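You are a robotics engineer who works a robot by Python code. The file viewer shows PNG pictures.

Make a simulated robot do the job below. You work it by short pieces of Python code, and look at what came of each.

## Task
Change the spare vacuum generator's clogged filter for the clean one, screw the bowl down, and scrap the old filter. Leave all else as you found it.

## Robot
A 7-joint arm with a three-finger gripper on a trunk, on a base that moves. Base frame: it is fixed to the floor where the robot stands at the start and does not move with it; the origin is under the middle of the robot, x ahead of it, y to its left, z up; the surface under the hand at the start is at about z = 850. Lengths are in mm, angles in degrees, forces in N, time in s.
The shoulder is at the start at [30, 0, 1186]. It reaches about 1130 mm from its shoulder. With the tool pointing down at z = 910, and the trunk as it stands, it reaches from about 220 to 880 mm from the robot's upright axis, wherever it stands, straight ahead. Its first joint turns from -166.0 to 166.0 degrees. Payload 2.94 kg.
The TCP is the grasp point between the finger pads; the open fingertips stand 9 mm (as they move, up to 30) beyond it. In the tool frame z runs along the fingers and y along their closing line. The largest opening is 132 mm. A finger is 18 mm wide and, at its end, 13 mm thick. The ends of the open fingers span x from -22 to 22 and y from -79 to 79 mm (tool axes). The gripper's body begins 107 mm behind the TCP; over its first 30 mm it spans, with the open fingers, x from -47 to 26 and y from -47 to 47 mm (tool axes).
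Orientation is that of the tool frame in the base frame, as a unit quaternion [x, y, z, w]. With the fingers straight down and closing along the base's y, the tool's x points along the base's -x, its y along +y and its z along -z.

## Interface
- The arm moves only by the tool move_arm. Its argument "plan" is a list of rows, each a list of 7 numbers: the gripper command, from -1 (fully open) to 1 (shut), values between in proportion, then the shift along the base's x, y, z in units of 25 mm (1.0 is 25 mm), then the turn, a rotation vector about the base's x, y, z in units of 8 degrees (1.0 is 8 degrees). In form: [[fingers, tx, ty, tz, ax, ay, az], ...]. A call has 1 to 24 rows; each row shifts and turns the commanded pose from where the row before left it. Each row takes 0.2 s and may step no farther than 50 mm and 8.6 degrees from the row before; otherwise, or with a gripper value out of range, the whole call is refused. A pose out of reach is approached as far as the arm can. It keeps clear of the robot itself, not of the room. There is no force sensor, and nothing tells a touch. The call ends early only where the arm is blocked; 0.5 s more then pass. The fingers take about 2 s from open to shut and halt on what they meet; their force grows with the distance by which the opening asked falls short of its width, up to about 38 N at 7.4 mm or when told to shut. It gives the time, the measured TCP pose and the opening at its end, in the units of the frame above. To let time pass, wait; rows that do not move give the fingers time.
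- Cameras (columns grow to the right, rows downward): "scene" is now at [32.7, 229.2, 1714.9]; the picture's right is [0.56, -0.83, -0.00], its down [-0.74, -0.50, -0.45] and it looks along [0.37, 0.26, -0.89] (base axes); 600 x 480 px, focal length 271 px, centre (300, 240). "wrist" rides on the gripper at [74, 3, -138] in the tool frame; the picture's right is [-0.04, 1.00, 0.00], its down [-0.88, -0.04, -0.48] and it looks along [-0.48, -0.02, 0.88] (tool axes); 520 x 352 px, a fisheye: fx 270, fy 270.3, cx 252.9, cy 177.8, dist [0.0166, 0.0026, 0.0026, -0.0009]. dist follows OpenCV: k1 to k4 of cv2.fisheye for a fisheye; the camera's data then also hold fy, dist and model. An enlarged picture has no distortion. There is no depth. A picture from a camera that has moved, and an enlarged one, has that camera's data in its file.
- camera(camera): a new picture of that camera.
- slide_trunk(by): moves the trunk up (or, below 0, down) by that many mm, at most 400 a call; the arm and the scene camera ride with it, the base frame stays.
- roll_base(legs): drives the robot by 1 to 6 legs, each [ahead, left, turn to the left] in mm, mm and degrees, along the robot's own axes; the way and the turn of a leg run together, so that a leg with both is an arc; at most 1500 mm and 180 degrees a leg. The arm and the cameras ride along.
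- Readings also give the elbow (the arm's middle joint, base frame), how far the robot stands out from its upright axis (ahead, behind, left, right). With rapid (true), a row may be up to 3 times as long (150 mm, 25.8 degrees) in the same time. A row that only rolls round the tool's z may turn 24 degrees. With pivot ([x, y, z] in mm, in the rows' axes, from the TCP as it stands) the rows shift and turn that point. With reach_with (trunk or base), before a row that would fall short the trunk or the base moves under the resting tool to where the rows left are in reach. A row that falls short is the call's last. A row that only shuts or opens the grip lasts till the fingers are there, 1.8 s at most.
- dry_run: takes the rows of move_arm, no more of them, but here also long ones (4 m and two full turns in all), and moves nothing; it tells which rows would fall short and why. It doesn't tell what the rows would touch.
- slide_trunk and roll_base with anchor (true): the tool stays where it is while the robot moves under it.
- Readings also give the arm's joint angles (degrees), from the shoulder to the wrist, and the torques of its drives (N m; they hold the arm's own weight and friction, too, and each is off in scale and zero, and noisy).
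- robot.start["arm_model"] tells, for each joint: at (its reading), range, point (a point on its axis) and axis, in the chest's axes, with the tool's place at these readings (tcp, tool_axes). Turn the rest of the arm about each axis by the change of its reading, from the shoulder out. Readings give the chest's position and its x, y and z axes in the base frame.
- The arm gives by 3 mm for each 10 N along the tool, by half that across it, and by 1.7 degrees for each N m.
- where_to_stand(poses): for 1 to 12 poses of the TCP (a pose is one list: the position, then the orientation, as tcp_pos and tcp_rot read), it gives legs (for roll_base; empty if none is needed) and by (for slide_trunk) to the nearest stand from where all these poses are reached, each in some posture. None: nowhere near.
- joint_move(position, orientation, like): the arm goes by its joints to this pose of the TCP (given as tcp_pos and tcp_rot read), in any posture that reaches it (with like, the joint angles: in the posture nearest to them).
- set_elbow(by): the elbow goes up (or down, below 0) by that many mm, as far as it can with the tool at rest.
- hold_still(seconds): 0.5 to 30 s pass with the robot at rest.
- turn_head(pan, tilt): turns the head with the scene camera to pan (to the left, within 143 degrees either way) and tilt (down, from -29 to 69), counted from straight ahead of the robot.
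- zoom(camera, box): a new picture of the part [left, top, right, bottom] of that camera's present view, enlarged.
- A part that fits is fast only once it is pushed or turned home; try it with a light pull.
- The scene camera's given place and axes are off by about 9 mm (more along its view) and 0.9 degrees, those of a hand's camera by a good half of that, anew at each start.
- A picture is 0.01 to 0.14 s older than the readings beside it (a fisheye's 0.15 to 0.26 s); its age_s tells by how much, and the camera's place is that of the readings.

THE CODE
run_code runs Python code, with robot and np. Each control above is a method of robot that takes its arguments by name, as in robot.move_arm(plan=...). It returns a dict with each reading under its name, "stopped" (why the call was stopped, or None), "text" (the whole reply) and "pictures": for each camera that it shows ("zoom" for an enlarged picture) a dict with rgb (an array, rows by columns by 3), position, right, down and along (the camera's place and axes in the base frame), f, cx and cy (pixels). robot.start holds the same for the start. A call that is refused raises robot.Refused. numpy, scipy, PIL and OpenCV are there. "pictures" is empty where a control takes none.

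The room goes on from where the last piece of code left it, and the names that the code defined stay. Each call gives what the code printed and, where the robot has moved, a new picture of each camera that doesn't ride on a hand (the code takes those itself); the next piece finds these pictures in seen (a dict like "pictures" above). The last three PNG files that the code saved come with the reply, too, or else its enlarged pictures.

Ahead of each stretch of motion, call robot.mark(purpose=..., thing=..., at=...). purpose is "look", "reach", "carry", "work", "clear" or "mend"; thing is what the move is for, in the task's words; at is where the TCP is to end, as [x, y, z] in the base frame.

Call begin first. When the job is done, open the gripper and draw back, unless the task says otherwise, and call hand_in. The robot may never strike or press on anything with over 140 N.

Request:
begin()

```text
The code runs in /workdir/runs/start0.
t: 0.0
tcp_pos: [484.8, -131.3, 1137.9]
tcp_rot: [-0.001, 1.0, 0.0, -0.001]
grip_width: 132.2
joint angles: [16.3, -1.9, 21.1, 105.3, 0.0, 55.5, -16.3]
joint torques: [-0.58, -18.03, -18.54, -11.23, 0.04, -0.01, 0.04]
elbow: [131.0, -28.2, 1605.7]
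trunk travel left (down, up): [-250.0, 290.0]
robot x, y, heading: [0.3, -2.9, 0.0]
stands out: [544.0, 270.0, 309.0, 270.0]
chest position: [3.1, 0.3, 1185.2]
chest axes: [[1.0, 0.0, -0.0033], [0.0, 1.0, -0.0002], [0.0033, 0.0002, 1.0]]
head pan, tilt: [34.3, 63.0]
at 0 s; pictures: scene
```

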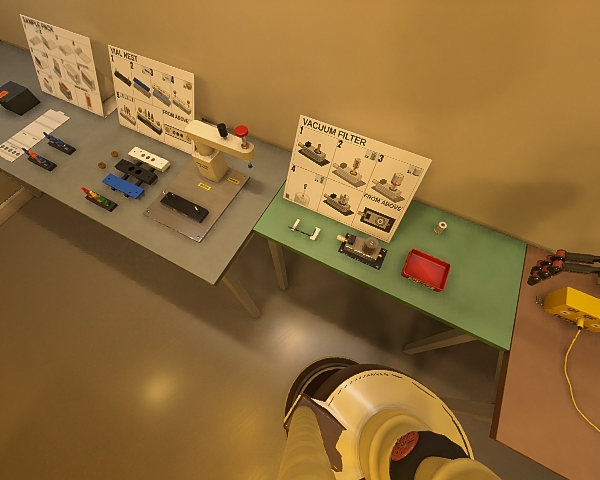

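```python
print(robot.start.keys())
print(robot.start['arm_model'])
from PIL import Image
def save(p,n):
    Image.fromarray(p['rgb']).save(n)
z1=robot.zoom(camera='scene',box=[280,110,440,245]); save(z1['pictures']['zoom'],'z1.png')
z2=robot.zoom(camera='scene',box=[275,200,395,290]); save(z2['pictures']['zoom'],'z2.png')
z3=robot.zoom(camera='scene',box=[380,200,480,300]); save(z3['pictures']['zoom'],'z3.png')
print(z1['text'])
print({k:v for k,v in z1['pictures']['zoom'].items() if k!='rgb'}, z1['pictures']['zoom']['rgb'].shape)
```

```text
dict_keys(['stopped', 'text', 't', 'tcp_pos', 'tcp_rot', 'grip_width', 'joint angles', 'joint torques', 'elbow', 'trunk travel left (down, up)', 'robot x, y, heading', 'stands out', 'chest position', 'chest axes', 'head pan, tilt', 'pictures', 'arm_model'])
{'at': [16.3, -1.93, 21.08, 105.27, 0.04, 55.45, -16.32], 'range': [[-164.0, 164.0], [-84.0, 118.0], [-26.0, 95.0], [2.0, 147.0], [-164.0, 164.0], [-115.0, 115.0], [-172.0, 172.0]], 'point': [[26.6, -0.2, -176.8], [26.0, -0.2, 1.2], [18.0, 1.9, 224.6], [125.5, -29.7, 422.6], [252.8, -66.9, 382.6], [475.5, -131.9, 224.6], [475.9, -131.9, 154.6]], 'axis': [[0.0033, 0.0002, -1.0], [0.2806, 0.9598, 0.0011], [0.2806, 0.9598, 0.0011], [0.2806, 0.9598, 0.0011], [0.7936, -0.2314, -0.5627], [0.281, 0.9597, 0.0017], [0.0056, 0.0001, -1.0]], 'slides': [False, False, False, False, False, False, False], 'tcp': [477.1, -131.8, -43.3], 'tool_axes': [[-1.0, 0.0, -0.0056], [0.0, 1.0, 0.0001], [0.0056, 0.0001, -1.0]]}
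3.56 times; it has an f, cx and cy of its own
{'position': array([  32.7,  229.2, 1714.9]), 'right': array([ 0.5638, -0.8259, -0.0017]), 'down': array([-0.7372, -0.5023, -0.4518]), 'along': array([ 0.3723,  0.2561, -0.8921]), 'f': 962.2, 'cx': 86.7, 'cy': 462.2, 'age_s': 0.029} (480, 600, 3)
at 0 s; pictures: z1.png, z2.png, z3.png
```

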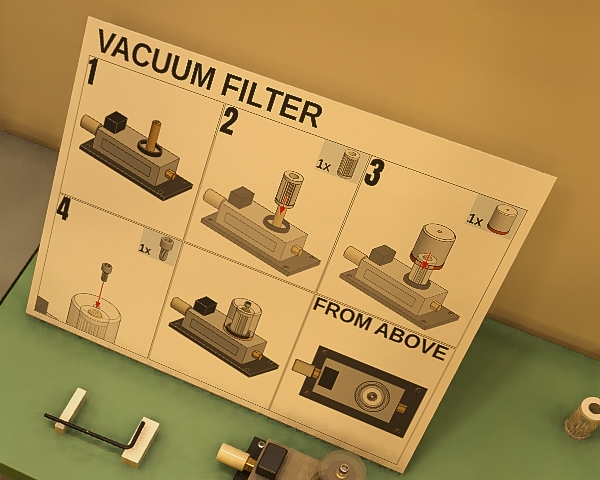

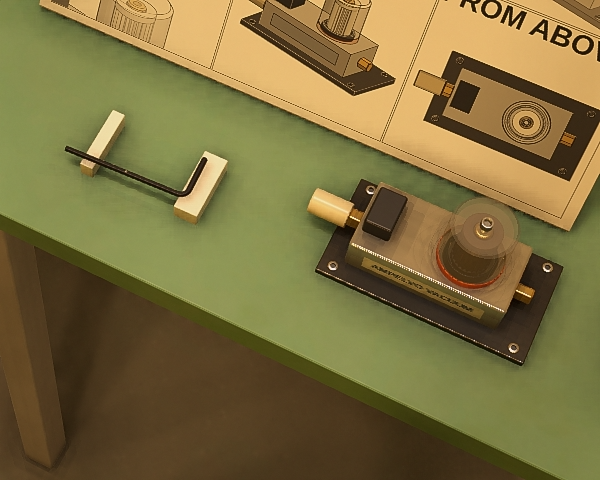

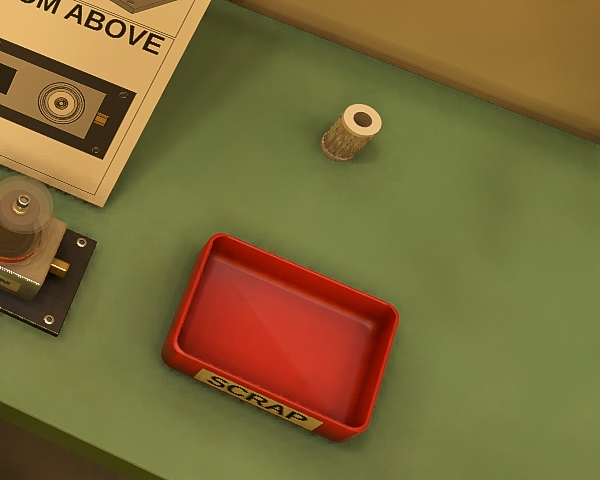

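```python
for i,b in enumerate([[295,128,375,192],[355,145,435,209],[283,175,363,239]]):
    z=robot.zoom(camera='scene',box=b); save(z['pictures']['zoom'],f'z{i}.png')
```

```text
at 0 s; pictures: z0.png, z1.png, z2.png
```

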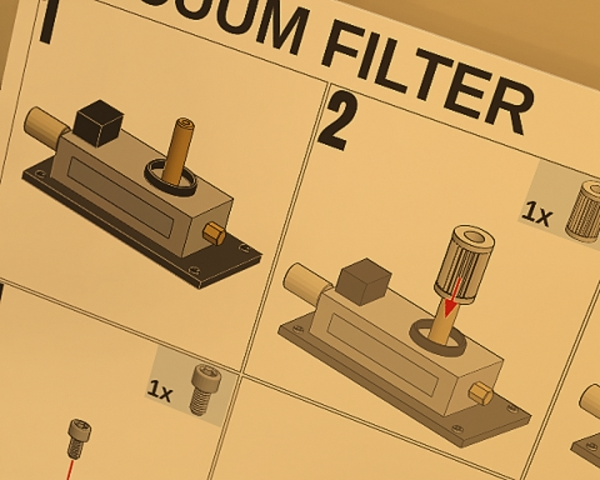

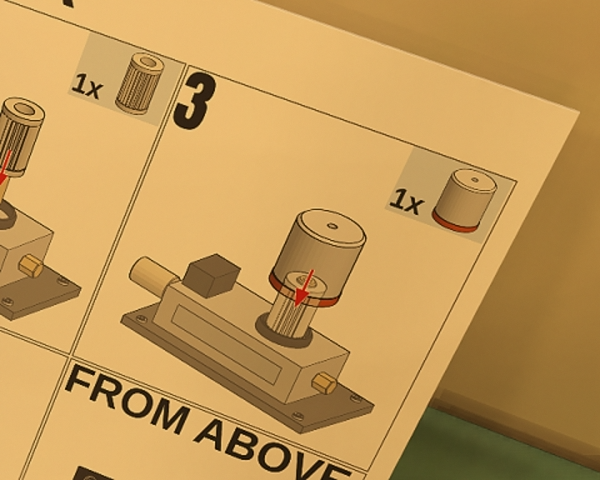

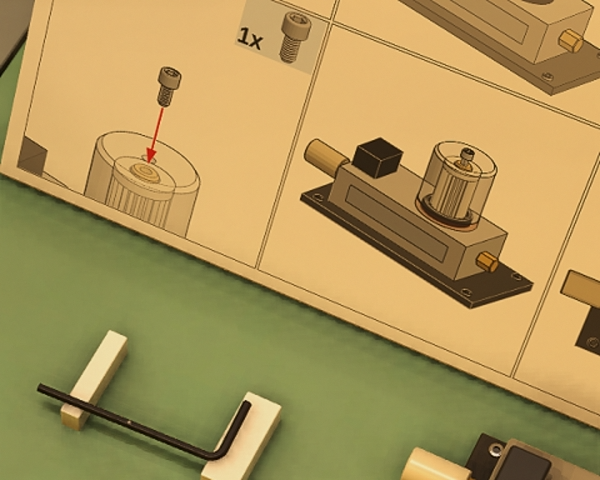

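```python
for i,b in enumerate([[335,225,395,273],[280,212,330,252]]):
    z=robot.zoom(camera='scene',box=b); save(z['pictures']['zoom'],f'z{i}.png'); print(z['text'])
w=robot.camera(camera='wrist'); save(w['pictures']['wrist'],'w.png'); print({k:v for k,v in w['pictures']['wrist'].items() if k!='rgb'})
```

```text
10.00 times; it has an f, cx and cy of its own
12.00 times; it has an f, cx and cy of its own
{'position': array([ 411.2, -129.5, 1275.7]), 'right': array([4.330e-02, 9.991e-01, 5.000e-04]), 'down': array([ 0.8792, -0.0384,  0.475 ]), 'along': array([ 0.4745, -0.0201, -0.88  ]), 'f': 270.0, 'cx': 252.9, 'cy': 177.8, 'fy': 270.3, 'dist': array([ 0.0166,  0.0026,  0.0026, -0.0009]), 'model': 'fisheye', 'age_s': 0.209}
at 0 s; pictures: z0.png, z1.png, w.png
```

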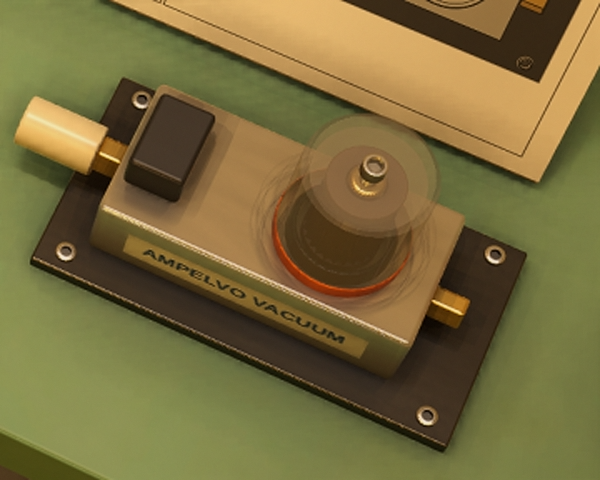

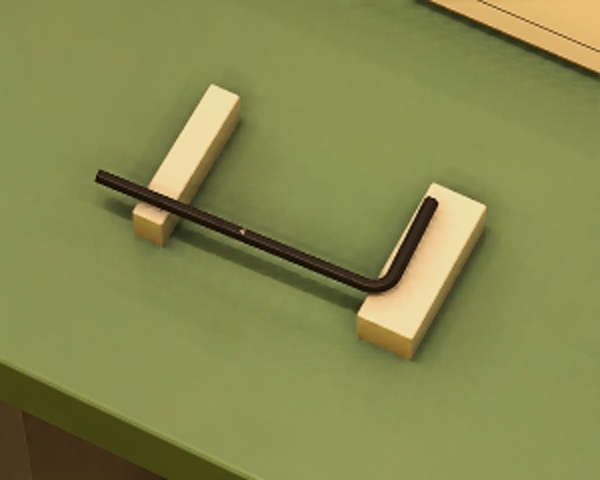

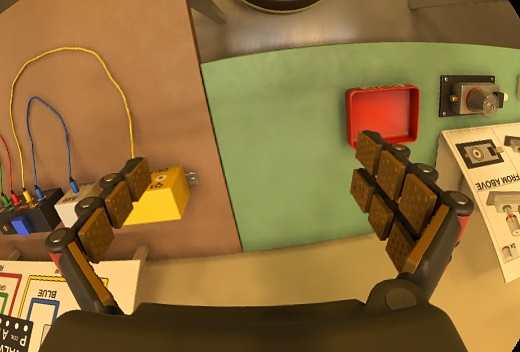

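```python
import cv2
from scipy.spatial.transform import Rotation as R
np.set_printoptions(precision=2,suppress=True,linewidth=160)
def ray(p,u,v):
    if p.get('model')=='fisheye':
        K=np.array([[p['f'],0,p['cx']],[0,p['fy'],p['cy']],[0,0,1.]])
        x,y=cv2.fisheye.undistortPoints(np.array([[[u,v]]],float),K,np.array(p['dist'],float))[0,0]
    else:
        x=(u-p['cx'])/p['f']; y=(v-p['cy'])/p.get('fy',p['f'])
    d=np.array(p['along'])+x*np.array(p['right'])+y*np.array(p['down'])
    return np.array(p['position'],float), d/np.linalg.norm(d)
def onz(p,u,v,z):
    o,d=ray(p,u,v); return o+d*(z-o[2])/d[2]
def proj(p,X):
    d=np.array(X,float)-p['position']; c=np.array([d@p['right'],d@p['down'],d@p['along']])
    if p.get('model')=='fisheye':
        r=np.hypot(c[0],c[1]); th=np.arctan2(r,c[2]); k=p['dist']; td=th*(1+k[0]*th**2+k[1]*th**4+k[2]*th**6+k[3]*th**8)
        return np.array([p['cx']+p['f']*td*c[0]/r,p['cy']+p['fy']*td*c[1]/r])
    return np.array([p['cx']+p['f']*c[0]/c[2],p['cy']+p.get('fy',p['f'])*c[1]/c[2]])
def tri(rays):
    A=np.zeros((3,3));b=np.zeros(3)
    for o,d in rays:
        M=np.eye(3)-np.outer(d,d);A+=M;b+=M@o
    X=np.linalg.solve(A,b)
    return X,[float(np.linalg.norm(np.cross(X-o,d))) for o,d in rays]
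P={}
def zoom(cam,box,name):
    z=robot.zoom(camera=cam,box=[float(b) for b in box]); p=z['pictures']['zoom']; P[name]=p; save(p,name+'.png'); return p
p=zoom('scene',[335,225,395,273],'s0_gen')
for n,uv in dict(a=(66,251),b=(141,99),c=(495,254),d=(427,415)).items(): print(n,onz(p,*uv,856))
print('screw',onz(p,374,165,940))
p=zoom('scene',[280,212,330,252],'s0_key')
for uv in [(98,176),(380,287),(432,201)]: print(onz(p,*uv,870))
p=zoom('wrist',[430,55,520,127],'w0_gen')
print({k:v for k,v in p.items() if k!='rgb'})
p=zoom('wrist',[330,70,430,150],'w0_tray')
```

```text
a [440.27 333.48 856.  ]
b [507.37 341.65 856.  ]
c [523.52 209.3  856.  ]
d [456.26 201.5  856.  ]
screw [482.07 257.22 940.  ]
[405.69 537.1  870.  ]
[421.8  446.85 870.  ]
[454.74 449.9  870.  ]
{'position': array([ 411.2, -129.5, 1275.7]), 'right': array([0.04, 1.  , 0.  ]), 'down': array([ 0.88, -0.04,  0.47]), 'along': array([ 0.47, -0.02, -0.88]), 'f': 604.8, 'cx': -467.4, 'cy': 553.4, 'age_s': 0.209}
at 0 s; pictures: s0_key.png, w0_gen.png, w0_tray.png
```

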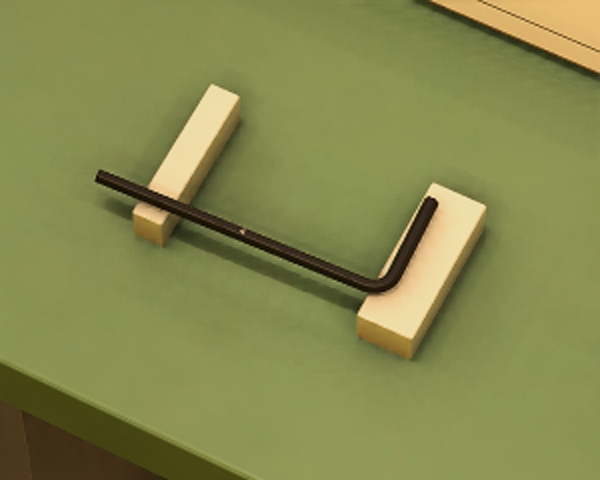

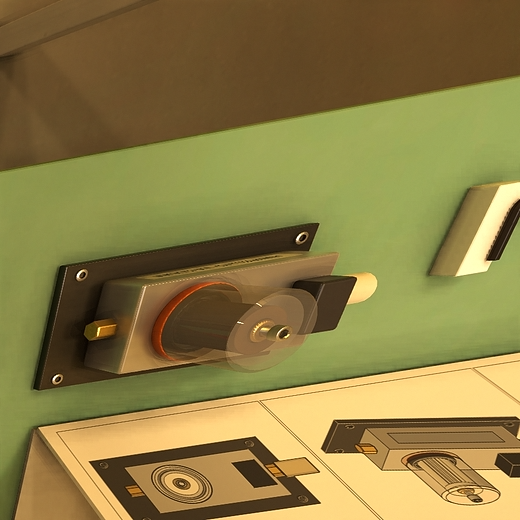

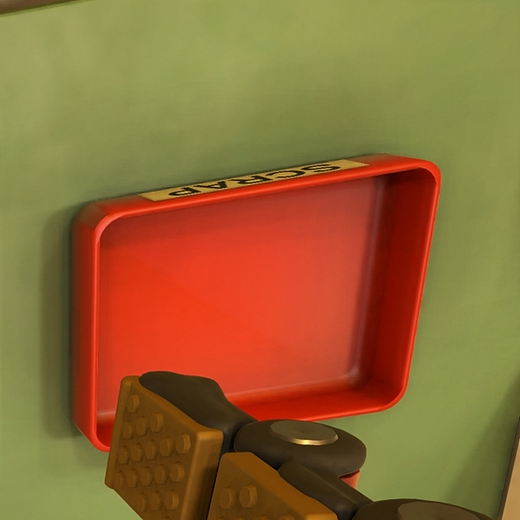

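```python
s=P['s0_gen'];w=P['w0_gen']
for n,a,b in [('a',(66,251),(301,238)),('c',(495,254),(57,379)),('d',(427,415),(82,275)),('screw',(374,165),(284,333))]:
    print(n,tri([ray(s,*a),ray(w,*b)]))
p=zoom('scene',[362,234,382,250],'s0_screw')
p=zoom('wrist',[470,85,510,120],'w0_screw')
p=zoom('scene',[425,212,455,236],'s0_filt')
```

```text
a (array([436.6 , 332.62, 864.95]), [0.5540870338617604, 0.5540870338617401])
c (array([513.5 , 209.7 , 873.49]), [0.016510886373126935, 0.01651088637304629])
d (array([450.08, 202.54, 871.59]), [1.4624205447587533, 1.4624205447589431])
screw (array([476.89, 256.69, 947.26]), [0.875038307537119, 0.8750383075370891])
at 0 s; pictures: s0_screw.png, w0_screw.png, s0_filt.png
```

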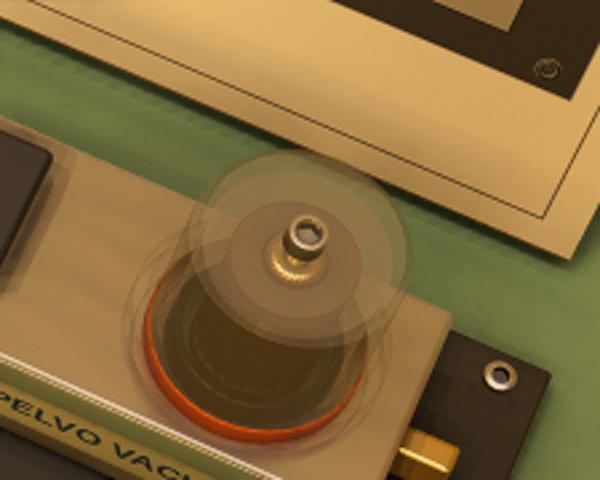

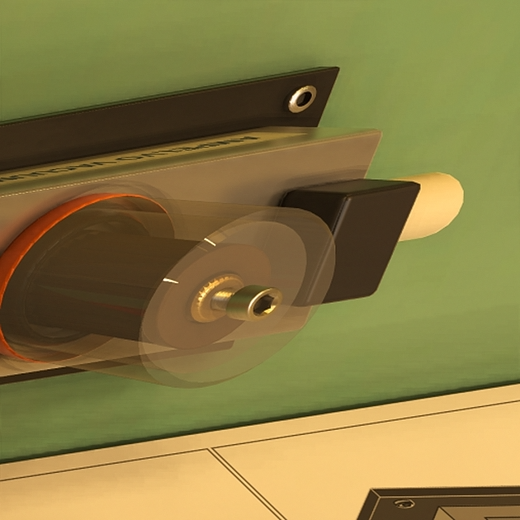

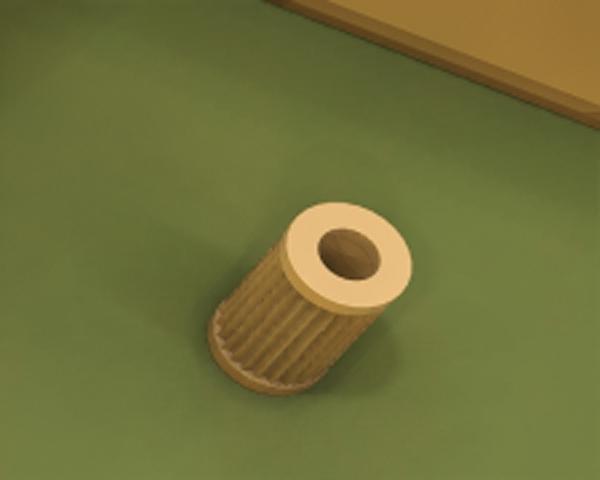

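```python
p=zoom('wrist',[330,115,470,255],'w0_f2')
p=zoom('wrist',[50,140,190,280],'w0_f1')
p=zoom('scene',[270,330,510,480],'s0_arm')
```

```text
at 0 s; pictures: w0_f2.png, w0_f1.png, s0_arm.png
```

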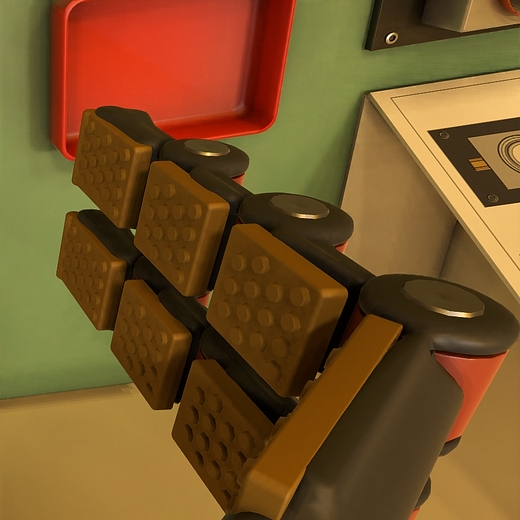

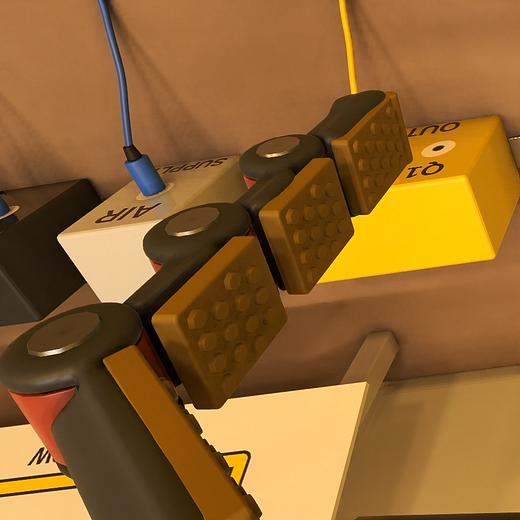

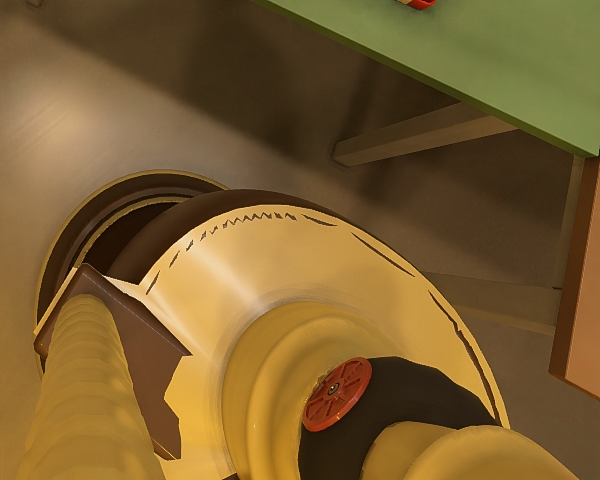

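```python
T0=np.array(robot.start['tcp_pos']);R0=R.from_quat(robot.start['tcp_rot'])
def tool_ray(p,u,v,T,Rr):
    o,d=ray(p,u,v); return Rr.inv().apply(o-T),Rr.inv().apply(d)
def ony(p,u,v,y,T=T0,Rr=R0):
    o,d=tool_ray(p,u,v,T,Rr); return o+d*(y-o[1])/d[1]
for uv in [(86,110),(72,178),(122,226),(138,150),(68,213),(56,276),(100,328),(113,263),(153,162),(135,240),(190,295),(210,205),(236,226),(208,320),(283,393),(322,290)]:
    print(uv,ony(P['w0_f2'],*uv,66.5))
for uv in [(397,93),(412,160),(364,213),(347,140),(330,160),(352,232),(305,293),(280,212),(252,238),(285,318),(215,406),(180,310)]:
    print(uv,ony(P['w0_f1'],*uv,-66.5))
```

```text
(86, 110) [20.57 66.5  16.15]
(72, 178) [ 2.47 66.5  17.99]
(122, 226) [  4.3   66.5  -11.09]
(138, 150) [ 21.38  66.5  -11.3 ]
(68, 213) [-6.79 66.5  17.06]
(56, 276) [-26.4   66.5   18.34]
(100, 328) [-22.42  66.5  -10.51]
(113, 263) [ -5.12  66.5  -10.46]
(153, 162) [ 21.49  66.5  -17.75]
(135, 240) [  4.4   66.5  -17.34]
(190, 295) [  5.43  66.5  -38.89]
(210, 205) [ 22.21  66.5  -37.78]
(236, 226) [ 22.29  66.5  -45.27]
(208, 320) [  4.64  66.5  -45.16]
(283, 393) [  6.    66.5  -64.44]
(322, 290) [ 23.12  66.5  -64.41]
(397, 93) [ 11.92 -66.5    8.14]
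(412, 160) [ -4.74 -66.5    6.78]
(364, 213) [ -2.09 -66.5  -19.54]
(347, 140) [ 13.44 -66.5  -17.5 ]
(330, 160) [ 13.24 -66.5  -24.99]
(352, 232) [ -2.48 -66.5  -25.56]
(305, 293) [ -1.86 -66.5  -44.25]
(280, 212) [ 13.68 -66.5  -42.8 ]
(252, 238) [ 14.28 -66.5  -50.74]
(285, 318) [ -1.51 -66.5  -50.81]
(215, 406) [ -0.57 -66.5  -69.41]
(180, 310) [ 14.95 -66.5  -67.5 ]
at 0 s; pictures: none, as the robot has not moved
```

```python
s=zoom('scene',[280,110,440,245],'s0_board')
zt=860
BL=onz(s,26,313,zt);BR=onz(s,403,473,zt);e=(BR-BL)/np.linalg.norm(BR-BL)
print(BL,BR,np.linalg.norm(BR-BL))
for uv,B in [((89,17),BL),((557,178),BR)]:
    o,d=ray(s,*uv); t=((B-o)@e)/(d@e); print(o+t*d)
k=P['s0_key']
print('edge',onz(k,0,358,zt),onz(k,250,478,zt))
for uv in [(134,240),(163,246),(360,342),(411,360)]: print('foot',onz(k,*uv,zt))
def height(p,foot,top,z0):
    F=onz(p,*foot,z0); X,r=tri([ray(p,*top),(F,np.array([0,0,1.]))]); return X,r
print(height(k,(163,246),(163,223),zt),height(k,(411,360),(411,338),zt))
for uv in [(133,211),(163,223),(212,85),(240,96),(357,313),(411,338),(435,182),(487,207)]: print('top',onz(k,*uv,zt+14))
sc=robot.camera(camera='scene')['pictures']['scene'];P['s0']=sc
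for uv in [(253,231),(509,350),(527,241)]: print('table',onz(sc,*uv,zt))
f=P['s0_filt']; print(height(f,(268,346),(349,254),zt))
```

```text
[501.83 630.77 860.  ] [555.85 209.17 860.  ] 425.0487098146216
[ 650.64  649.84 1124.35]
[ 717.    229.82 1114.5 ]
edge [343.74 528.87 860.  ] [353.15 446.33 860.  ]
foot [398.22 519.04 860.  ]
foot [401.44 510.69 860.  ]
foot [407.76 444.27 860.  ]
foot [411.25 428.62 860.  ]
(array([401.53, 510.56, 874.22]), [0.16330210266366965, 0.16330210266368939]) (array([411.1 , 428.9 , 874.19]), [0.3216711181062296, 0.32167111810610216])
top [400.05 520.17 874.  ]
top [401.73 510.51 874.  ]
top [449.07 525.51 874.  ]
top [450.63 516.34 874.  ]
top [409.03 446.67 874.  ]
top [411.03 429.23 874.  ]
top [458.68 451.62 874.  ]
top [460.2  434.29 874.  ]
table [324.14 635.07 860.  ]
table [ 435.98 -235.91  860.  ]
table [ 837.31 -189.64  860.  ]
(array([700.62,  85.69, 900.27]), [0.39921434229985997, 0.3992143422998646])
at 0 s; pictures: s0_board.png
```

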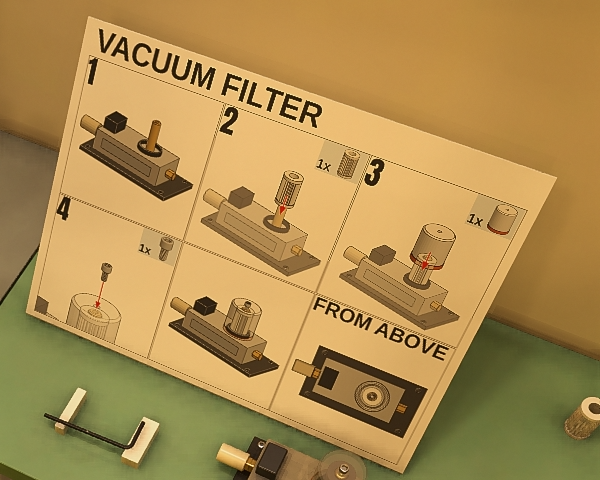

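```python
from scipy.spatial.transform import Slerp
from scipy.optimize import least_squares
Rz=lambda a:R.from_euler('z',a,degrees=True); Ry=lambda a:R.from_euler('y',a,degrees=True); Rx=lambda a:R.from_euler('x',a,degrees=True)
RK=R.from_matrix(np.array([[0,-1,0],[-1,0,0],[0,0,-1.]]).T)
def ori(yaw,tilt): return Rz(yaw)*Ry(-tilt)*RK
S=dict(T=T0.copy(),R=R0,g=-1.0,last=robot.start)
def gcmd(w): return float(np.clip(1-2*w/132.2,-1,1))
def rows_to(T1,R1,T2,R2,g1,g2,step=40,astep=8,n=None):
    d=np.array(T2,float)-T1; rv=(R2*R1.inv()).as_rotvec(degrees=True)
    if n is None: n=int(max(1,np.ceil(np.linalg.norm(d)/step),np.ceil(np.linalg.norm(rv)/astep)))
    return [[g2]+list(d/n/25)+list(rv/n/8) for i in range(n)]
def plan(wps,T=None,Rr=None):
    T=S['T'].copy() if T is None else T; Rr=S['R'] if Rr is None else Rr; g=S['g']; rows=[]
    for w in wps:
        T2=np.array(w.get('T',T),float); R2=w.get('R',Rr); g2=w.get('g',g)
        rows+=rows_to(T,Rr,T2,R2,g,g2,w.get('step',40),w.get('astep',8),w.get('n')); T,Rr,g=T2,R2,g2
    return rows,T,Rr,g
def report(r):
    Tm=np.array(r['tcp_pos']);Rm=R.from_quat(r['tcp_rot'])
    print('t',r['t'],'stopped',r['stopped'],'tcp',Tm,'err',Tm-S['T'],'rerr',(Rm*S['R'].inv()).as_rotvec(degrees=True),'grip',r['grip_width'])
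    print('   q',r['joint angles'],'tau',r['joint torques'])
def go(wps,**kw):
    rows,T,Rr,g=plan(wps)
    for i in range(0,len(rows),24):
        r=robot.move_arm(plan=[[float(x) for x in row] for row in rows[i:i+24]],**kw); S['last']=r
        if r['stopped']: 
            print('STOPPED',r['text']); S['T']=np.array(r['tcp_pos']);S['R']=R.from_quat(r['tcp_rot']);S['g']=g; return r
    S['T'],S['R'],S['g']=T,Rr,g; report(r); return r
def dry(wps):
    rows,T,Rr,g=plan([dict(w,n=w.get('n',1)) for w in wps]); r=robot.dry_run(plan=[[float(x) for x in row] for row in rows]); print(r['text']); return r
AM=robot.start['arm_model']
def fk(q,rd=None):
    rd=rd or S['last']
    Rr=R.from_matrix(np.array(AM['tool_axes']).T); T=np.array(AM['tcp'],float); pts=[np.array(p,float) for p in AM['point']]
    for i in range(6,-1,-1):
        Q=R.from_rotvec(np.array(AM['axis'][i])/np.linalg.norm(AM['axis'][i])*np.radians(q[i]-AM['at'][i])); p=np.array(AM['point'][i])
        T=p+Q.apply(T-p); Rr=Q*Rr
        for j in range(i+1,7): pts[j]=p+Q.apply(pts[j]-p)
    C=R.from_matrix(np.array(rd['chest axes']).T); c=np.array(rd['chest position'])
    return c+C.apply(T),C*Rr,[c+C.apply(p) for p in pts]
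lo,hi=np.array(AM['range']).T
def ik(T,Rr,q0,rd=None):
    q0=np.clip(np.array(q0,float),lo+.01,hi-.01)
    def f(q):
        t,r,_=fk(q,rd); return np.r_[t-T,5*(r*Rr.inv()).as_rotvec(degrees=True),0.02*(q-q0)]
    s=least_squares(f,q0,bounds=(lo,hi)); return s.x,np.linalg.norm(s.fun[:6])
def simpath(wps,q=None,every=3,T=None,Rr=None):
    rows,_,_,_=plan(wps,T,Rr); q=np.array(S['last']['joint angles'] if q is None else q); T=S['T'].copy() if T is None else T.copy(); Rr=S['R'] if Rr is None else Rr
    for i,row in enumerate(rows):
        T=T+25*np.array(row[1:4]); Rr=R.from_rotvec(8*np.array(row[4:7]),degrees=True)*Rr
        q,e=ik(T,Rr,q)
        if i%every==0 or i==len(rows)-1: print(i,T.round(),q.round(),round(e,1),'wrist',fk(q)[2][5].round())
    return q
print(fk(robot.start['joint angles'])[0])
wp=[dict(T=[385,485,940],R=ori(10,30)),dict(T=[414,492,876]),dict(T=[400,470,1000]),dict(T=[470,295,990],R=ori(10,60))]
q=simpath(wp)
dry(wp)
for yaw in [10,30,50,70,90,70,50,30,10,-10,-30,-50]:
    Rr=ori(yaw,60); T=np.array([477,257,980])+Rz(yaw).apply([-15,38,10])
    q,e=ik(T,Rr,q); print(yaw,q.round(),round(e,1),fk(q)[2][5].round())
```

```text
[ 479.44 -131.49 1139.75]
0 [ 479.  -95. 1126.] [ 11.  -4.  22. 108.  -1.  52. -17.] 0.0 wrist [ 472.  -89. 1394.]
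3 [ 461.   14. 1091.] [ -4.  -9.  26. 116.  -7.  41. -14.] 0.0 wrist [ 429.   31. 1357.]
6 [ 444.  122. 1056.] [-22. -10.  31. 118. -17.  32.  -4.] 0.0 wrist [ 384.  144. 1317.]
9 [ 426.  231. 1021.] [-39.  -7.  37. 114. -33.  28.   9.] 0.0 wrist [ 340.  248. 1275.]
12 [408. 340. 987.] [-52.  -2.  43. 105. -47.  27.  17.] 0.0 wrist [ 299.  344. 1231.]
15 [391. 449. 952.] [-62.   7.  46.  94. -58.  28.  18.] 0.0 wrist [ 263.  433. 1187.]
18 [414. 492. 876.] [-62.  17.  51.  82. -67.  25.  23.] 0.0 wrist [ 282.  469. 1108.]
21 [403. 475. 969.] [-62.   9.  43.  92. -57.  28.  11.] 0.0 wrist [ 272.  452. 1201.]
24 [428. 400. 996.] [-59. -10.  61.  94. -84.  30.  33.] 0.0 wrist [ 252.  369. 1195.]
27 [470. 295. 990.] [ -50.  -31.   88.   94. -121.   41.   62.] 0.0 wrist [ 242.  255. 1124.]
every row is in reach
10 [ -52.  -32.   87.   97. -120.   42.   62.] 0.0 [ 227.  251. 1124.]
30 [ -38.  -48.   95.  102. -164.   30.   80.] 3.0 [ 242.  170. 1125.]
50 [ -40.  -56.   95.  105. -164.   21.   70.] 80.0 [ 231.  172. 1150.]
70 [ -40.  -64.   95.  104. -164.    4.   56.] 153.5 [ 236.  175. 1190.]
90 [  -1.  -26.   95.   73. -108.  -66.  -48.] 0.0 [ 439.   10. 1124.]
70 [ -7. -38.  95.  90. -86. -51. -52.] 0.0 [ 357.   38. 1124.]
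50 [-20. -47.  95. 102. -49. -36. -64.] 0.0 [ 289.   92. 1124.]
30 [-38. -39.  87. 106.  12. -34. -96.] 0.0 [ 244.  166. 1124.]
10 [ -52.  -22.   77.  102.   55.  -45. -112.] 0.0 [ 227.  251. 1124.]
-10 [ -58.   -8.   69.   94.   84.  -54. -119.] 0.0 [ 240.  337. 1124.]
-30 [ -59.    4.   63.   82.  105.  -64. -124.] 0.0 [ 282.  413. 1124.]
-50 [ -56.   16.   56.   71.  120.  -75. -127.] 0.0 [ 347.  471. 1124.]
at 0 s; pictures: scene
```

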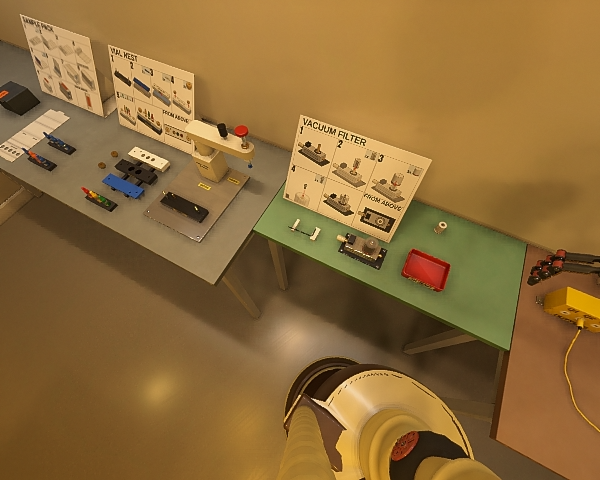

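```python
def rdshift(d):
    rd=dict(S['last']); rd['chest position']=np.array(rd['chest position'])+d; return rd
for d in ([0,0,-200],[-100,150,-200]):
  rd=rdshift(d)
  for tilt in (30,60,90):
    print('shift',d,'tilt',tilt)
    q=np.array([-50,-20,40,100,-30,50,0.])
    for yaw in [-50,-20,10,40,70,100]:
        Rr=ori(yaw,tilt); T=np.array([477,257,980])+Rz(yaw).apply([-15,38,10])
        q,e=ik(T,Rr,q,rd); print('  ',yaw,q.round(),round(e,1),fk(q,rd)[2][3].round())
```

```text
shift [0, 0, -200] tilt 30
   -50 [-46.  -0.  35.  81. -32.  70.  19.] 0.0 [ 141.  116. 1369.]
   -20 [-47. -11.  37.  94. -35.  53.  -4.] 0.0 [  91.   66. 1389.]
   10 [-42. -20.  36. 105. -27.  36. -39.] 0.0 [  47.   16. 1400.]
   40 [ -32.  -28.   41.  107.    8.   30. -104.] 0.0 [  16.   -8. 1393.]
   70 [ -20.  -29.   47.  100.   32.   46. -160.] 0.0 [  30.    1. 1382.]
   100 [ -17.  -46.   95.   49.   26.   79. -172.] 36.2 [  62.   10. 1257.]
shift [0, 0, -200] tilt 60
   -50 [-56.   5.  41.  80. -57.  84.  39.] 0.0 [ 147.  174. 1333.]
   -20 [-59. -13.  46.  99. -73.  63.  35.] 0.0 [  84.   91. 1369.]
   10 [-52. -33.  51. 115. -97.  36.  33.] 0.0 [  22.   -9. 1374.]
   40 [ -28.  -66.   79.  106. -101.  -10.    5.] 0.0 [ -73.  -55. 1285.]
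   70 [  -7.  -57.   83.   93. -108.  -54.  -17.] 0.0 [ -20.   -6. 1291.]
   100 [  -1.  -32.   80.   72. -120.  -82.  -30.] 0.0 [ 104.    1. 1295.]
shift [0, 0, -200] tilt 90
   -50 [-59.  15.  47.  77. -75. 103.  50.] 0.0 [ 169.  236. 1272.]
   -20 [-63.  -3.  53.  99. -96.  87.  59.] 0.0 [ 113.  167. 1322.]
   10 [ -56.  -19.   56.  120. -131.   74.   73.] 0.0 [  80.   77. 1353.]
   40 [ -42.  -80.   95.  114. -164.   38.   77.] 47.4 [ -62.  -82. 1230.]
   70 [ -48.  -84.   89.  120. -164.   30.   75.] 179.6 [ -79. -119. 1229.]
   100 [ -53.  -84.   79.  125. -164.   18.   70.] 313.2 [ -92. -162. 1236.]
shift [-100, 150, -200] tilt 30
   -50 [-27.  -2.  36.  83. -34.  61.   3.] 0.0 [  65.  220. 1372.]
   -20 [-25. -12.  37.  95. -31.  42. -25.] 0.0 [   6.  185. 1391.]
   10 [-17. -19.  37. 103.  -7.  29. -78.] 0.0 [ -36.  161. 1398.]
   40 [  -6.  -24.   45.   98.   27.   39. -142.] 0.0 [ -41.  153. 1384.]
   70 [   2.  -39.   86.   57.   31.   69. -172.] 0.1 [ -20.  148. 1283.]
   100 [  -2.  -22.   95.   17.   23.   95. -172.] 96.6 [  71.  155. 1219.]
shift [-100, 150, -200] tilt 60
   -50 [-37.  -3.  47.  84. -67.  70.  33.] 0.0 [  67.  256. 1342.]
   -20 [-35. -22.  52. 102. -87.  45.  30.] 0.0 [ -19.  186. 1367.]
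   10 [ -19.  -52.   74.  101. -110.    8.   25.] 0.0 [-122.  133. 1315.]
   40 [   4.  -58.   86.   90. -104.  -38.   -8.] 0.0 [-119.  153. 1282.]
   70 [  15.  -36.   84.   71. -115.  -72.  -23.] 0.0 [ -12.  135. 1287.]
   100 [  14.  -10.   74.   52. -128.  -96.  -35.] 0.0 [ 105.  105. 1267.]
shift [-100, 150, -200] tilt 90
   -50 [-41.   5.  54.  81. -89.  91.  51.] 0.0 [ 105.  306. 1285.]
   -20 [ -39.  -13.   60.  104. -118.   75.   64.] 0.0 [  37.  238. 1328.]
   10 [ -21.  -62.   95.  102. -164.   47.   79.] 3.8 [-107.  136. 1256.]
   40 [ -25.  -78.   95.  109. -164.   31.   76.] 135.9 [-175.  101. 1234.]
   70 [ -29.  -84.   94.  108. -164.   17.   71.] 269.8 [-195.   82. 1222.]
   100 [  18.    1.   81.   45. -107. -112.  -40.] 0.0 [ 149.   80. 1202.]
at 0 s; pictures: none, as the robot has not moved
```

```python
V={}
def snap(name,targets=(),half=22):
    r=robot.camera(camera='wrist'); p=r['pictures']['wrist']; 
    L=S['last']; p['T']=np.array(r.get('tcp_pos',L['tcp_pos'])); p['R']=R.from_quat(r.get('tcp_rot',L['tcp_rot'])); P[name]=p; save(p,name+'.png')
    for t in targets:
        n,X=t[0],t[1]; h=t[2] if len(t)>2 else half
        wz(name,n,X,h)
    return p
def wz(name,n,X,h):
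    p=P[name]; u,v=proj(p,X) if len(X)==3 else X
    u=float(np.clip(u,h,520-h)); v=float(np.clip(v,h,352-h))
    z=zoom('wrist',[u-h,v-h,u+h,v+h],name+'_'+n); z['T']=p['T']; z['R']=p['R']; return z
robot.mark(purpose='reach',thing='hex key',at=[414,492,890])
go([dict(T=[450,150,1075],R=ori(-35,13),g=gcmd(70))])
GEN=np.array([477,262,900.]); SCR=np.array([477,257,947.]); KEY=np.array([420,480,878.])
snap('a',[('gen',GEN,62),('scr',SCR,25)])
```

```text
t 2.9 stopped None tcp [ 448.6  151.6 1074.6] err [-1.4  1.6 -0.4] rerr [ 0.15 -0.16 -0.09] grip 69.6
   q [-26.7, -7.3, 28.0, 114.7, -18.0, 39.4, -14.8] tau [-0.88, -14.56, -17.83, -10.08, -0.29, -0.28, 0.05]
at 3 s; pictures: scene, a.png, a_gen.png, a_scr.png
```

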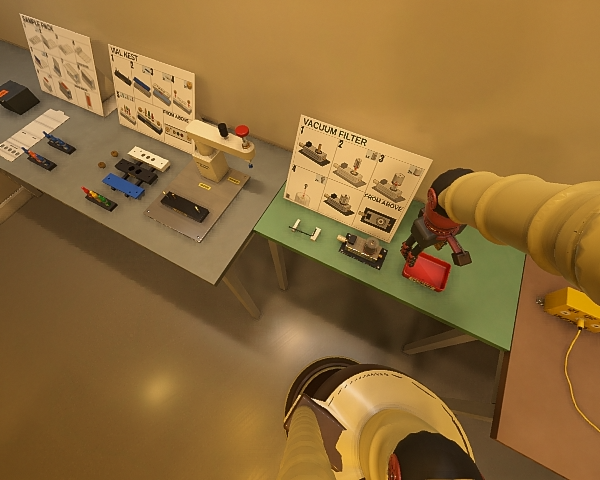

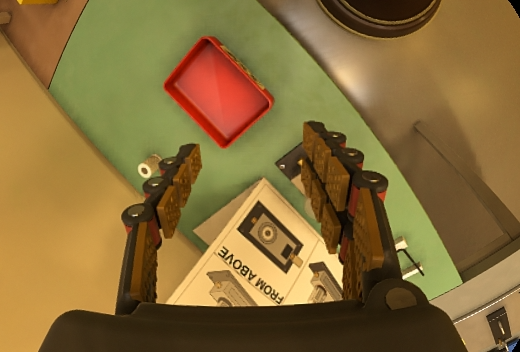

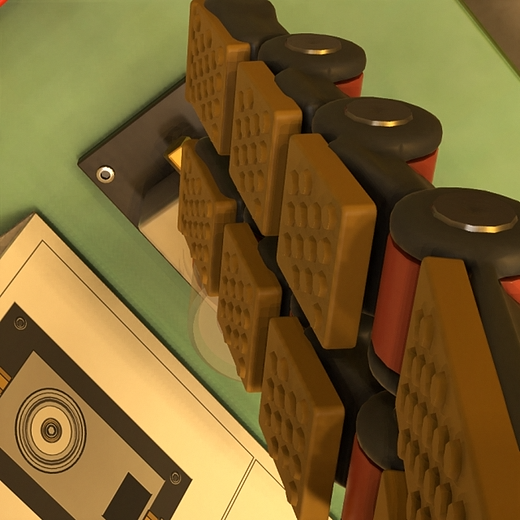

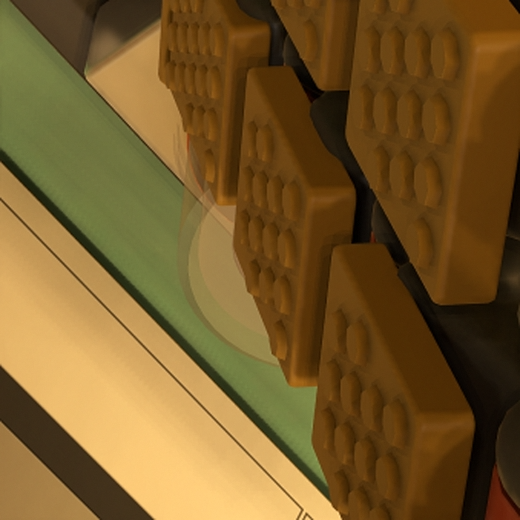

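```python
wz('a','filt',(150,168),24); wz('a','board',(265,240),65); wz('a','tray',(220,92),65); wz('a','key',(410,257),24)
zoom('scene',[395,185,495,275],'sa_hand')
P['a_filt']; save(P['a_filt'],'v1.png'); save(P['a_board'],'v2.png'); save(P['sa_hand'],'v3.png')
print(P['a']['T'],P['a']['R'].inv().apply(P['a']['position']-P['a']['T']), P['a']['R'].inv().apply(P['a']['along'])*100, R0.inv().apply(P['w0_gen']['position']-T0),R0.inv().apply(P['w0_gen']['along'])*100)
print(seen['scene']['position'],seen['scene']['along'],S['last']['robot x, y, heading'],S['last']['chest position'])
```

```text
[ 448.6  151.6 1074.6] [  73.35    2.53 -137.18] [-47.41  -1.89  88.02] [  73.87    1.95 -137.65] [-47.62  -2.11  87.9 ]
[  31.6  232.2 1714.5] [ 0.37  0.25 -0.89] [0.3, -2.9, 0.0] [3.9, 3.7, 1184.7]
at 3 s; pictures: v1.png, v2.png, v3.png
```

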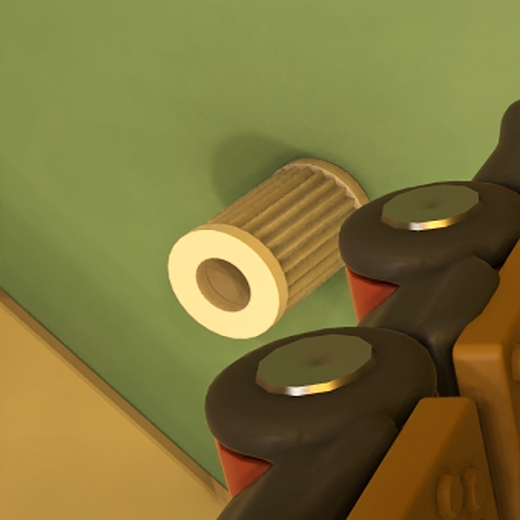

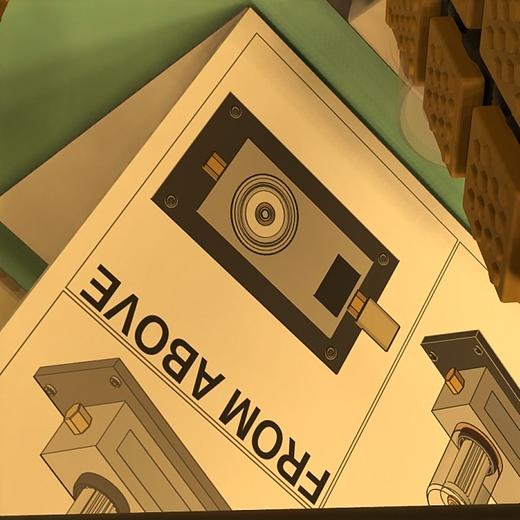

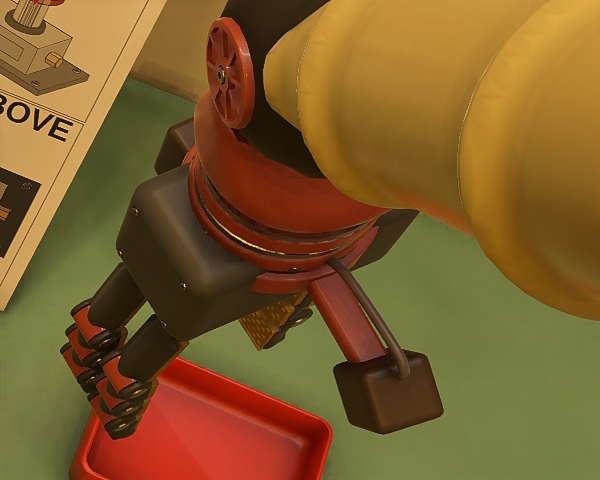

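```python
CAMT=np.array([73.6,2.3,-137.4]); CAMR=np.array([R0.inv().apply(P['w0_gen'][k]) for k in ('right','down','along')])
def vcam(T,Rr):
    p=dict(P['a']); p['position']=np.array(T)+Rr.apply(CAMT)
    for k,v in zip(('right','down','along'),CAMR): p[k]=Rr.apply(v)
    return p
for T,Rr in [([415,340,1010],ori(0,24)),([410,360,1000],ori(3,26))]:
    print(proj(vcam(T,Rr),SCR),proj(vcam(T,Rr),KEY),proj(vcam(T,Rr),GEN))
go([dict(T=[415,345,1020],R=ori(0,24),g=gcmd(40))])
snap('b',[('gen',GEN,70),('scr',SCR,30),('key',KEY,50)])
save(P['b'],'v0.png');save(P['b_gen'],'v1.png');save(P['b_scr'],'v2.png')
```

```text
[209.52  34.2 ] [298.15 227.47] [237.26  39.13]
[204.44   4.34] [291.11 217.45] [235.54  13.91]
t 4.7 stopped None tcp [ 414.   346.8 1017.6] err [-1.   1.8 -2.4] rerr [ 0.13  0.08 -0.22] grip 39.8
   q [-51.7, -1.8, 36.4, 108.0, -42.2, 28.3, -2.1] tau [-0.06, -18.55, -19.96, -9.57, -0.4, -0.16, -0.02]
at 5 s; pictures: scene, v0.png, v1.png, v2.png
```

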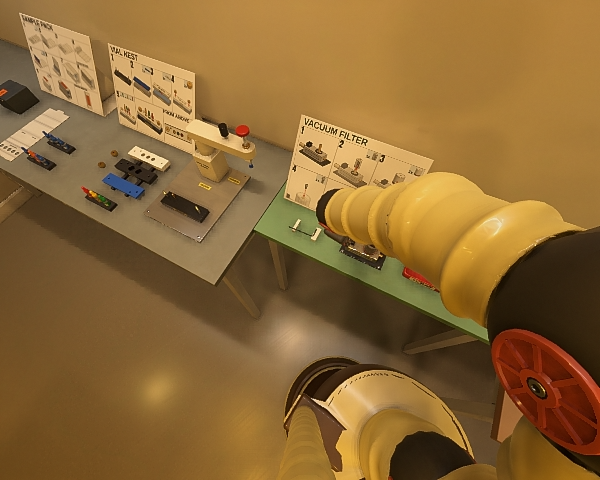

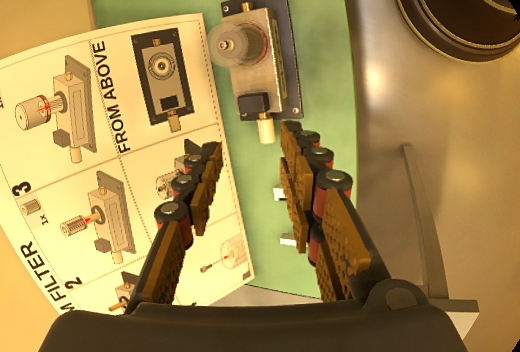

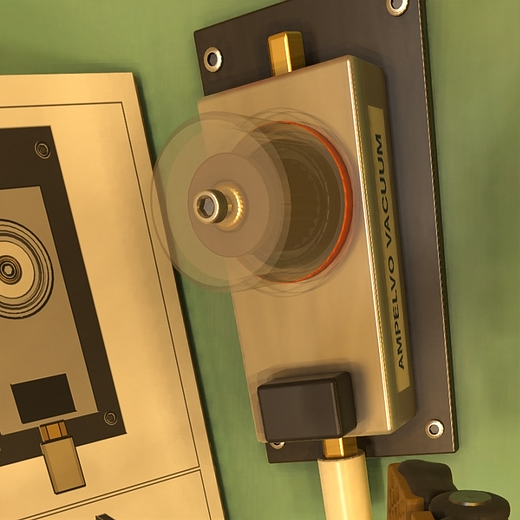

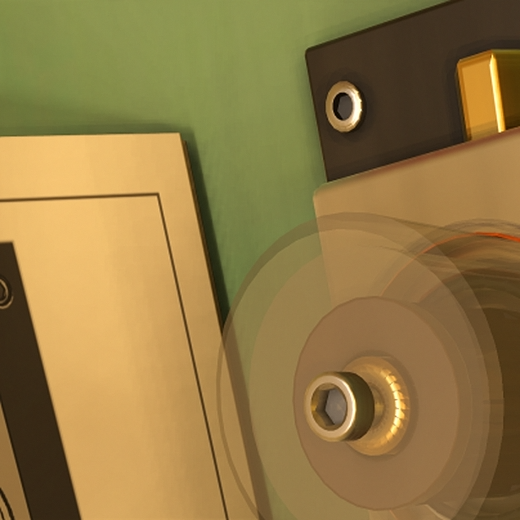

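```python
wz('b','scr2',(226,45),14); wz('b','board',(160,80),68); wz('b','board2',(190,200),90); wz('b','fing',(255,170),65)
def rect(p,C,half,scale,name=None,ax=None):
    # orthographic picture of the plane through C; default: up = +x, left = +y
    n=int(2*half*scale); g=(np.arange(n)-(n-1)/2)/scale
    e1,e2=(np.array([0,-1.,0]),np.array([-1.,0,0])) if ax is None else ax
    X=np.array(C)+g[None,:,None]*e1+g[:,None,None]*e2
    d=X-p['position']; a=d@p['along']; u=p['cx']+p['f']*(d@p['right'])/a; v=p['cy']+p.get('fy',p['f'])*(d@p['down'])/a
    im=cv2.remap(p['rgb'],u.astype(np.float32),v.astype(np.float32),cv2.INTER_CUBIC)
    if name: Image.fromarray(im).save(name)
    return im
print(tri([ray(P['b_scr'],329,406),ray(P['w0_screw'],263,303)]))
print(tri([ray(P['b_scr'],343,106),ray(P['w0_gen'],57,379),ray(P['a_gen'],105,174)]))
save(P['b_scr2'],'v0.png');save(P['b_fing'],'v1.png');save(P['b_key'],'v2.png')
```

```text
(array([479.36, 273.38, 932.41]), [0.3376373767926465, 0.33763737679253375])
(array([518.92, 229.42, 850.38]), [0.4506485536065063, 0.5070798598633827, 0.9104603054091867])
at 5 s; pictures: v0.png, v1.png, v2.png
```

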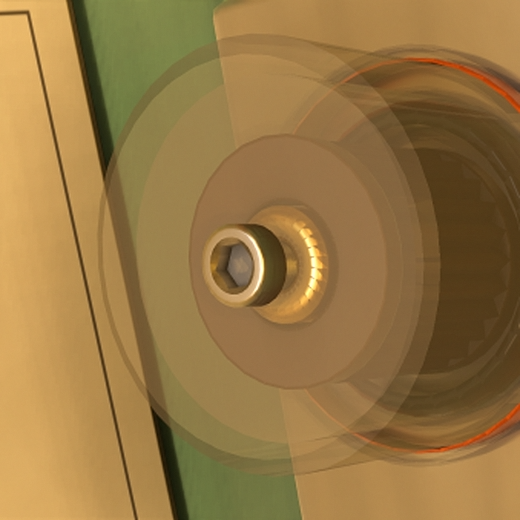

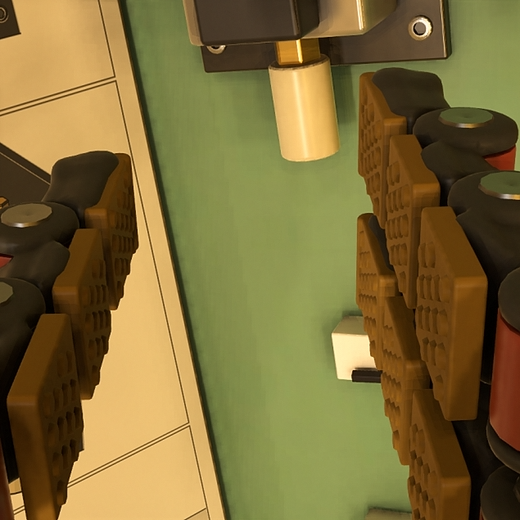

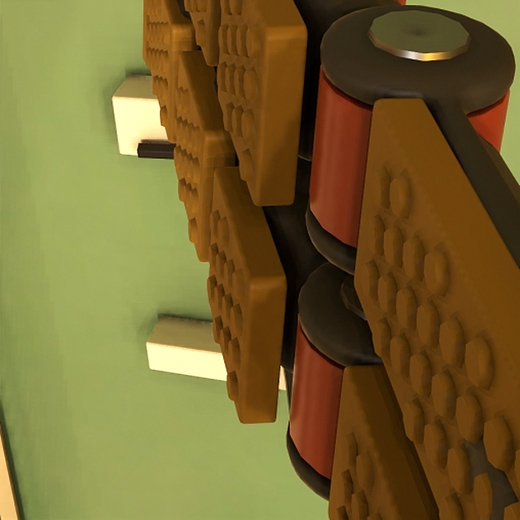

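```python
go([dict(T=[385,497,945],R=ori(8,28),g=gcmd(34))])
KEY=np.array([420,490,862.])
snap('c',[('key',KEY,70)])
save(P['c'],'v0.png');save(P['c_key'],'v1.png')
```

```text
t 6.7 stopped None tcp [383.7 501.1 944.9] err [-1.3  4.1 -0.1] rerr [ 0.21  0.12 -0.17] grip 33.3
   q [-64.5, 12.6, 42.3, 89.9, -53.0, 29.1, 12.5] tau [-0.31, -25.92, -22.1, -9.11, -0.68, 0.09, 0.03]
at 7 s; pictures: scene, c_key.png, v0.png, v1.png
```

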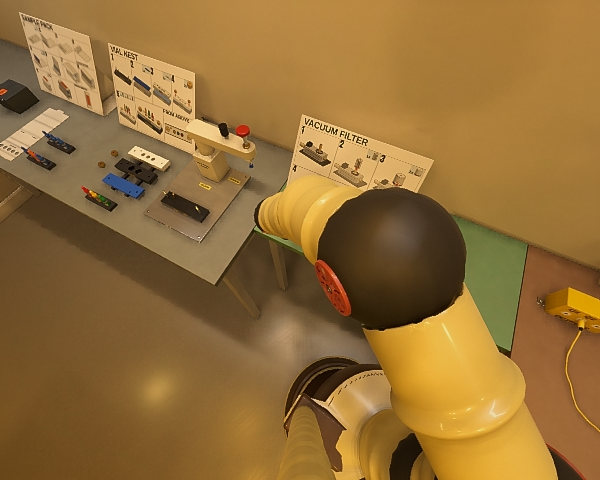

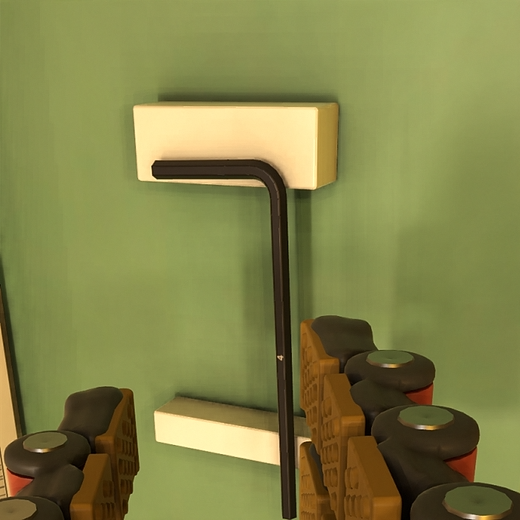

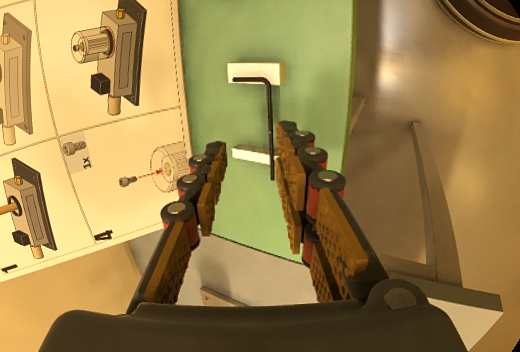

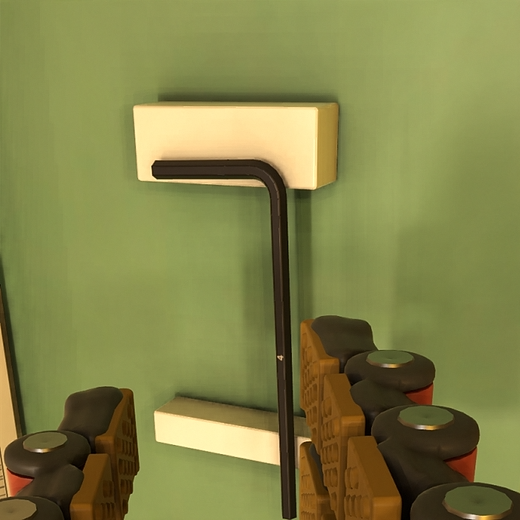

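```python
wz('c','k1',(255,82),24); wz('c','k2',(262,160),28); wz('c','board',(110,110),100)
for n in ('c_k1','c_k2'):
    im=P[n]['rgb'].astype(float)/255; Image.fromarray((255*im**0.55).astype(np.uint8)).resize((1040,1040),Image.BICUBIC).save('v_'+n+'.png')
save(P['c_board'],'v2.png')
print(S['last']['text'])
```

```text
t: 6.7
tcp_pos: [383.7, 501.1, 944.9]
tcp_rot: [0.731, -0.638, 0.157, -0.183]
grip_width: 33.3
joint angles: [-64.5, 12.6, 42.3, 89.9, -53.0, 29.1, 12.5]
joint torques: [-0.31, -25.92, -22.1, -9.11, -0.68, 0.09, 0.03]
elbow: [141.5, 229.5, 1496.4]
joints allow a turn about the tool's z of: [180.0, -190.0]
trunk travel left (down, up): [-250.0, 290.0]
robot x, y, heading: [0.3, -2.9, 0.0]
stands out: [425.0, 270.0, 545.0, 270.0]
chest position: [2.8, 4.8, 1184.7]
chest axes: [[1.0, 0.0, -0.0025], [-0.0001, 1.0, -0.0047], [0.0025, 0.0047, 1.0]]
head pan, tilt: [34.3, 63.0]
at 7 s; pictures: v_c_k1.png, v_c_k2.png, v2.png
```

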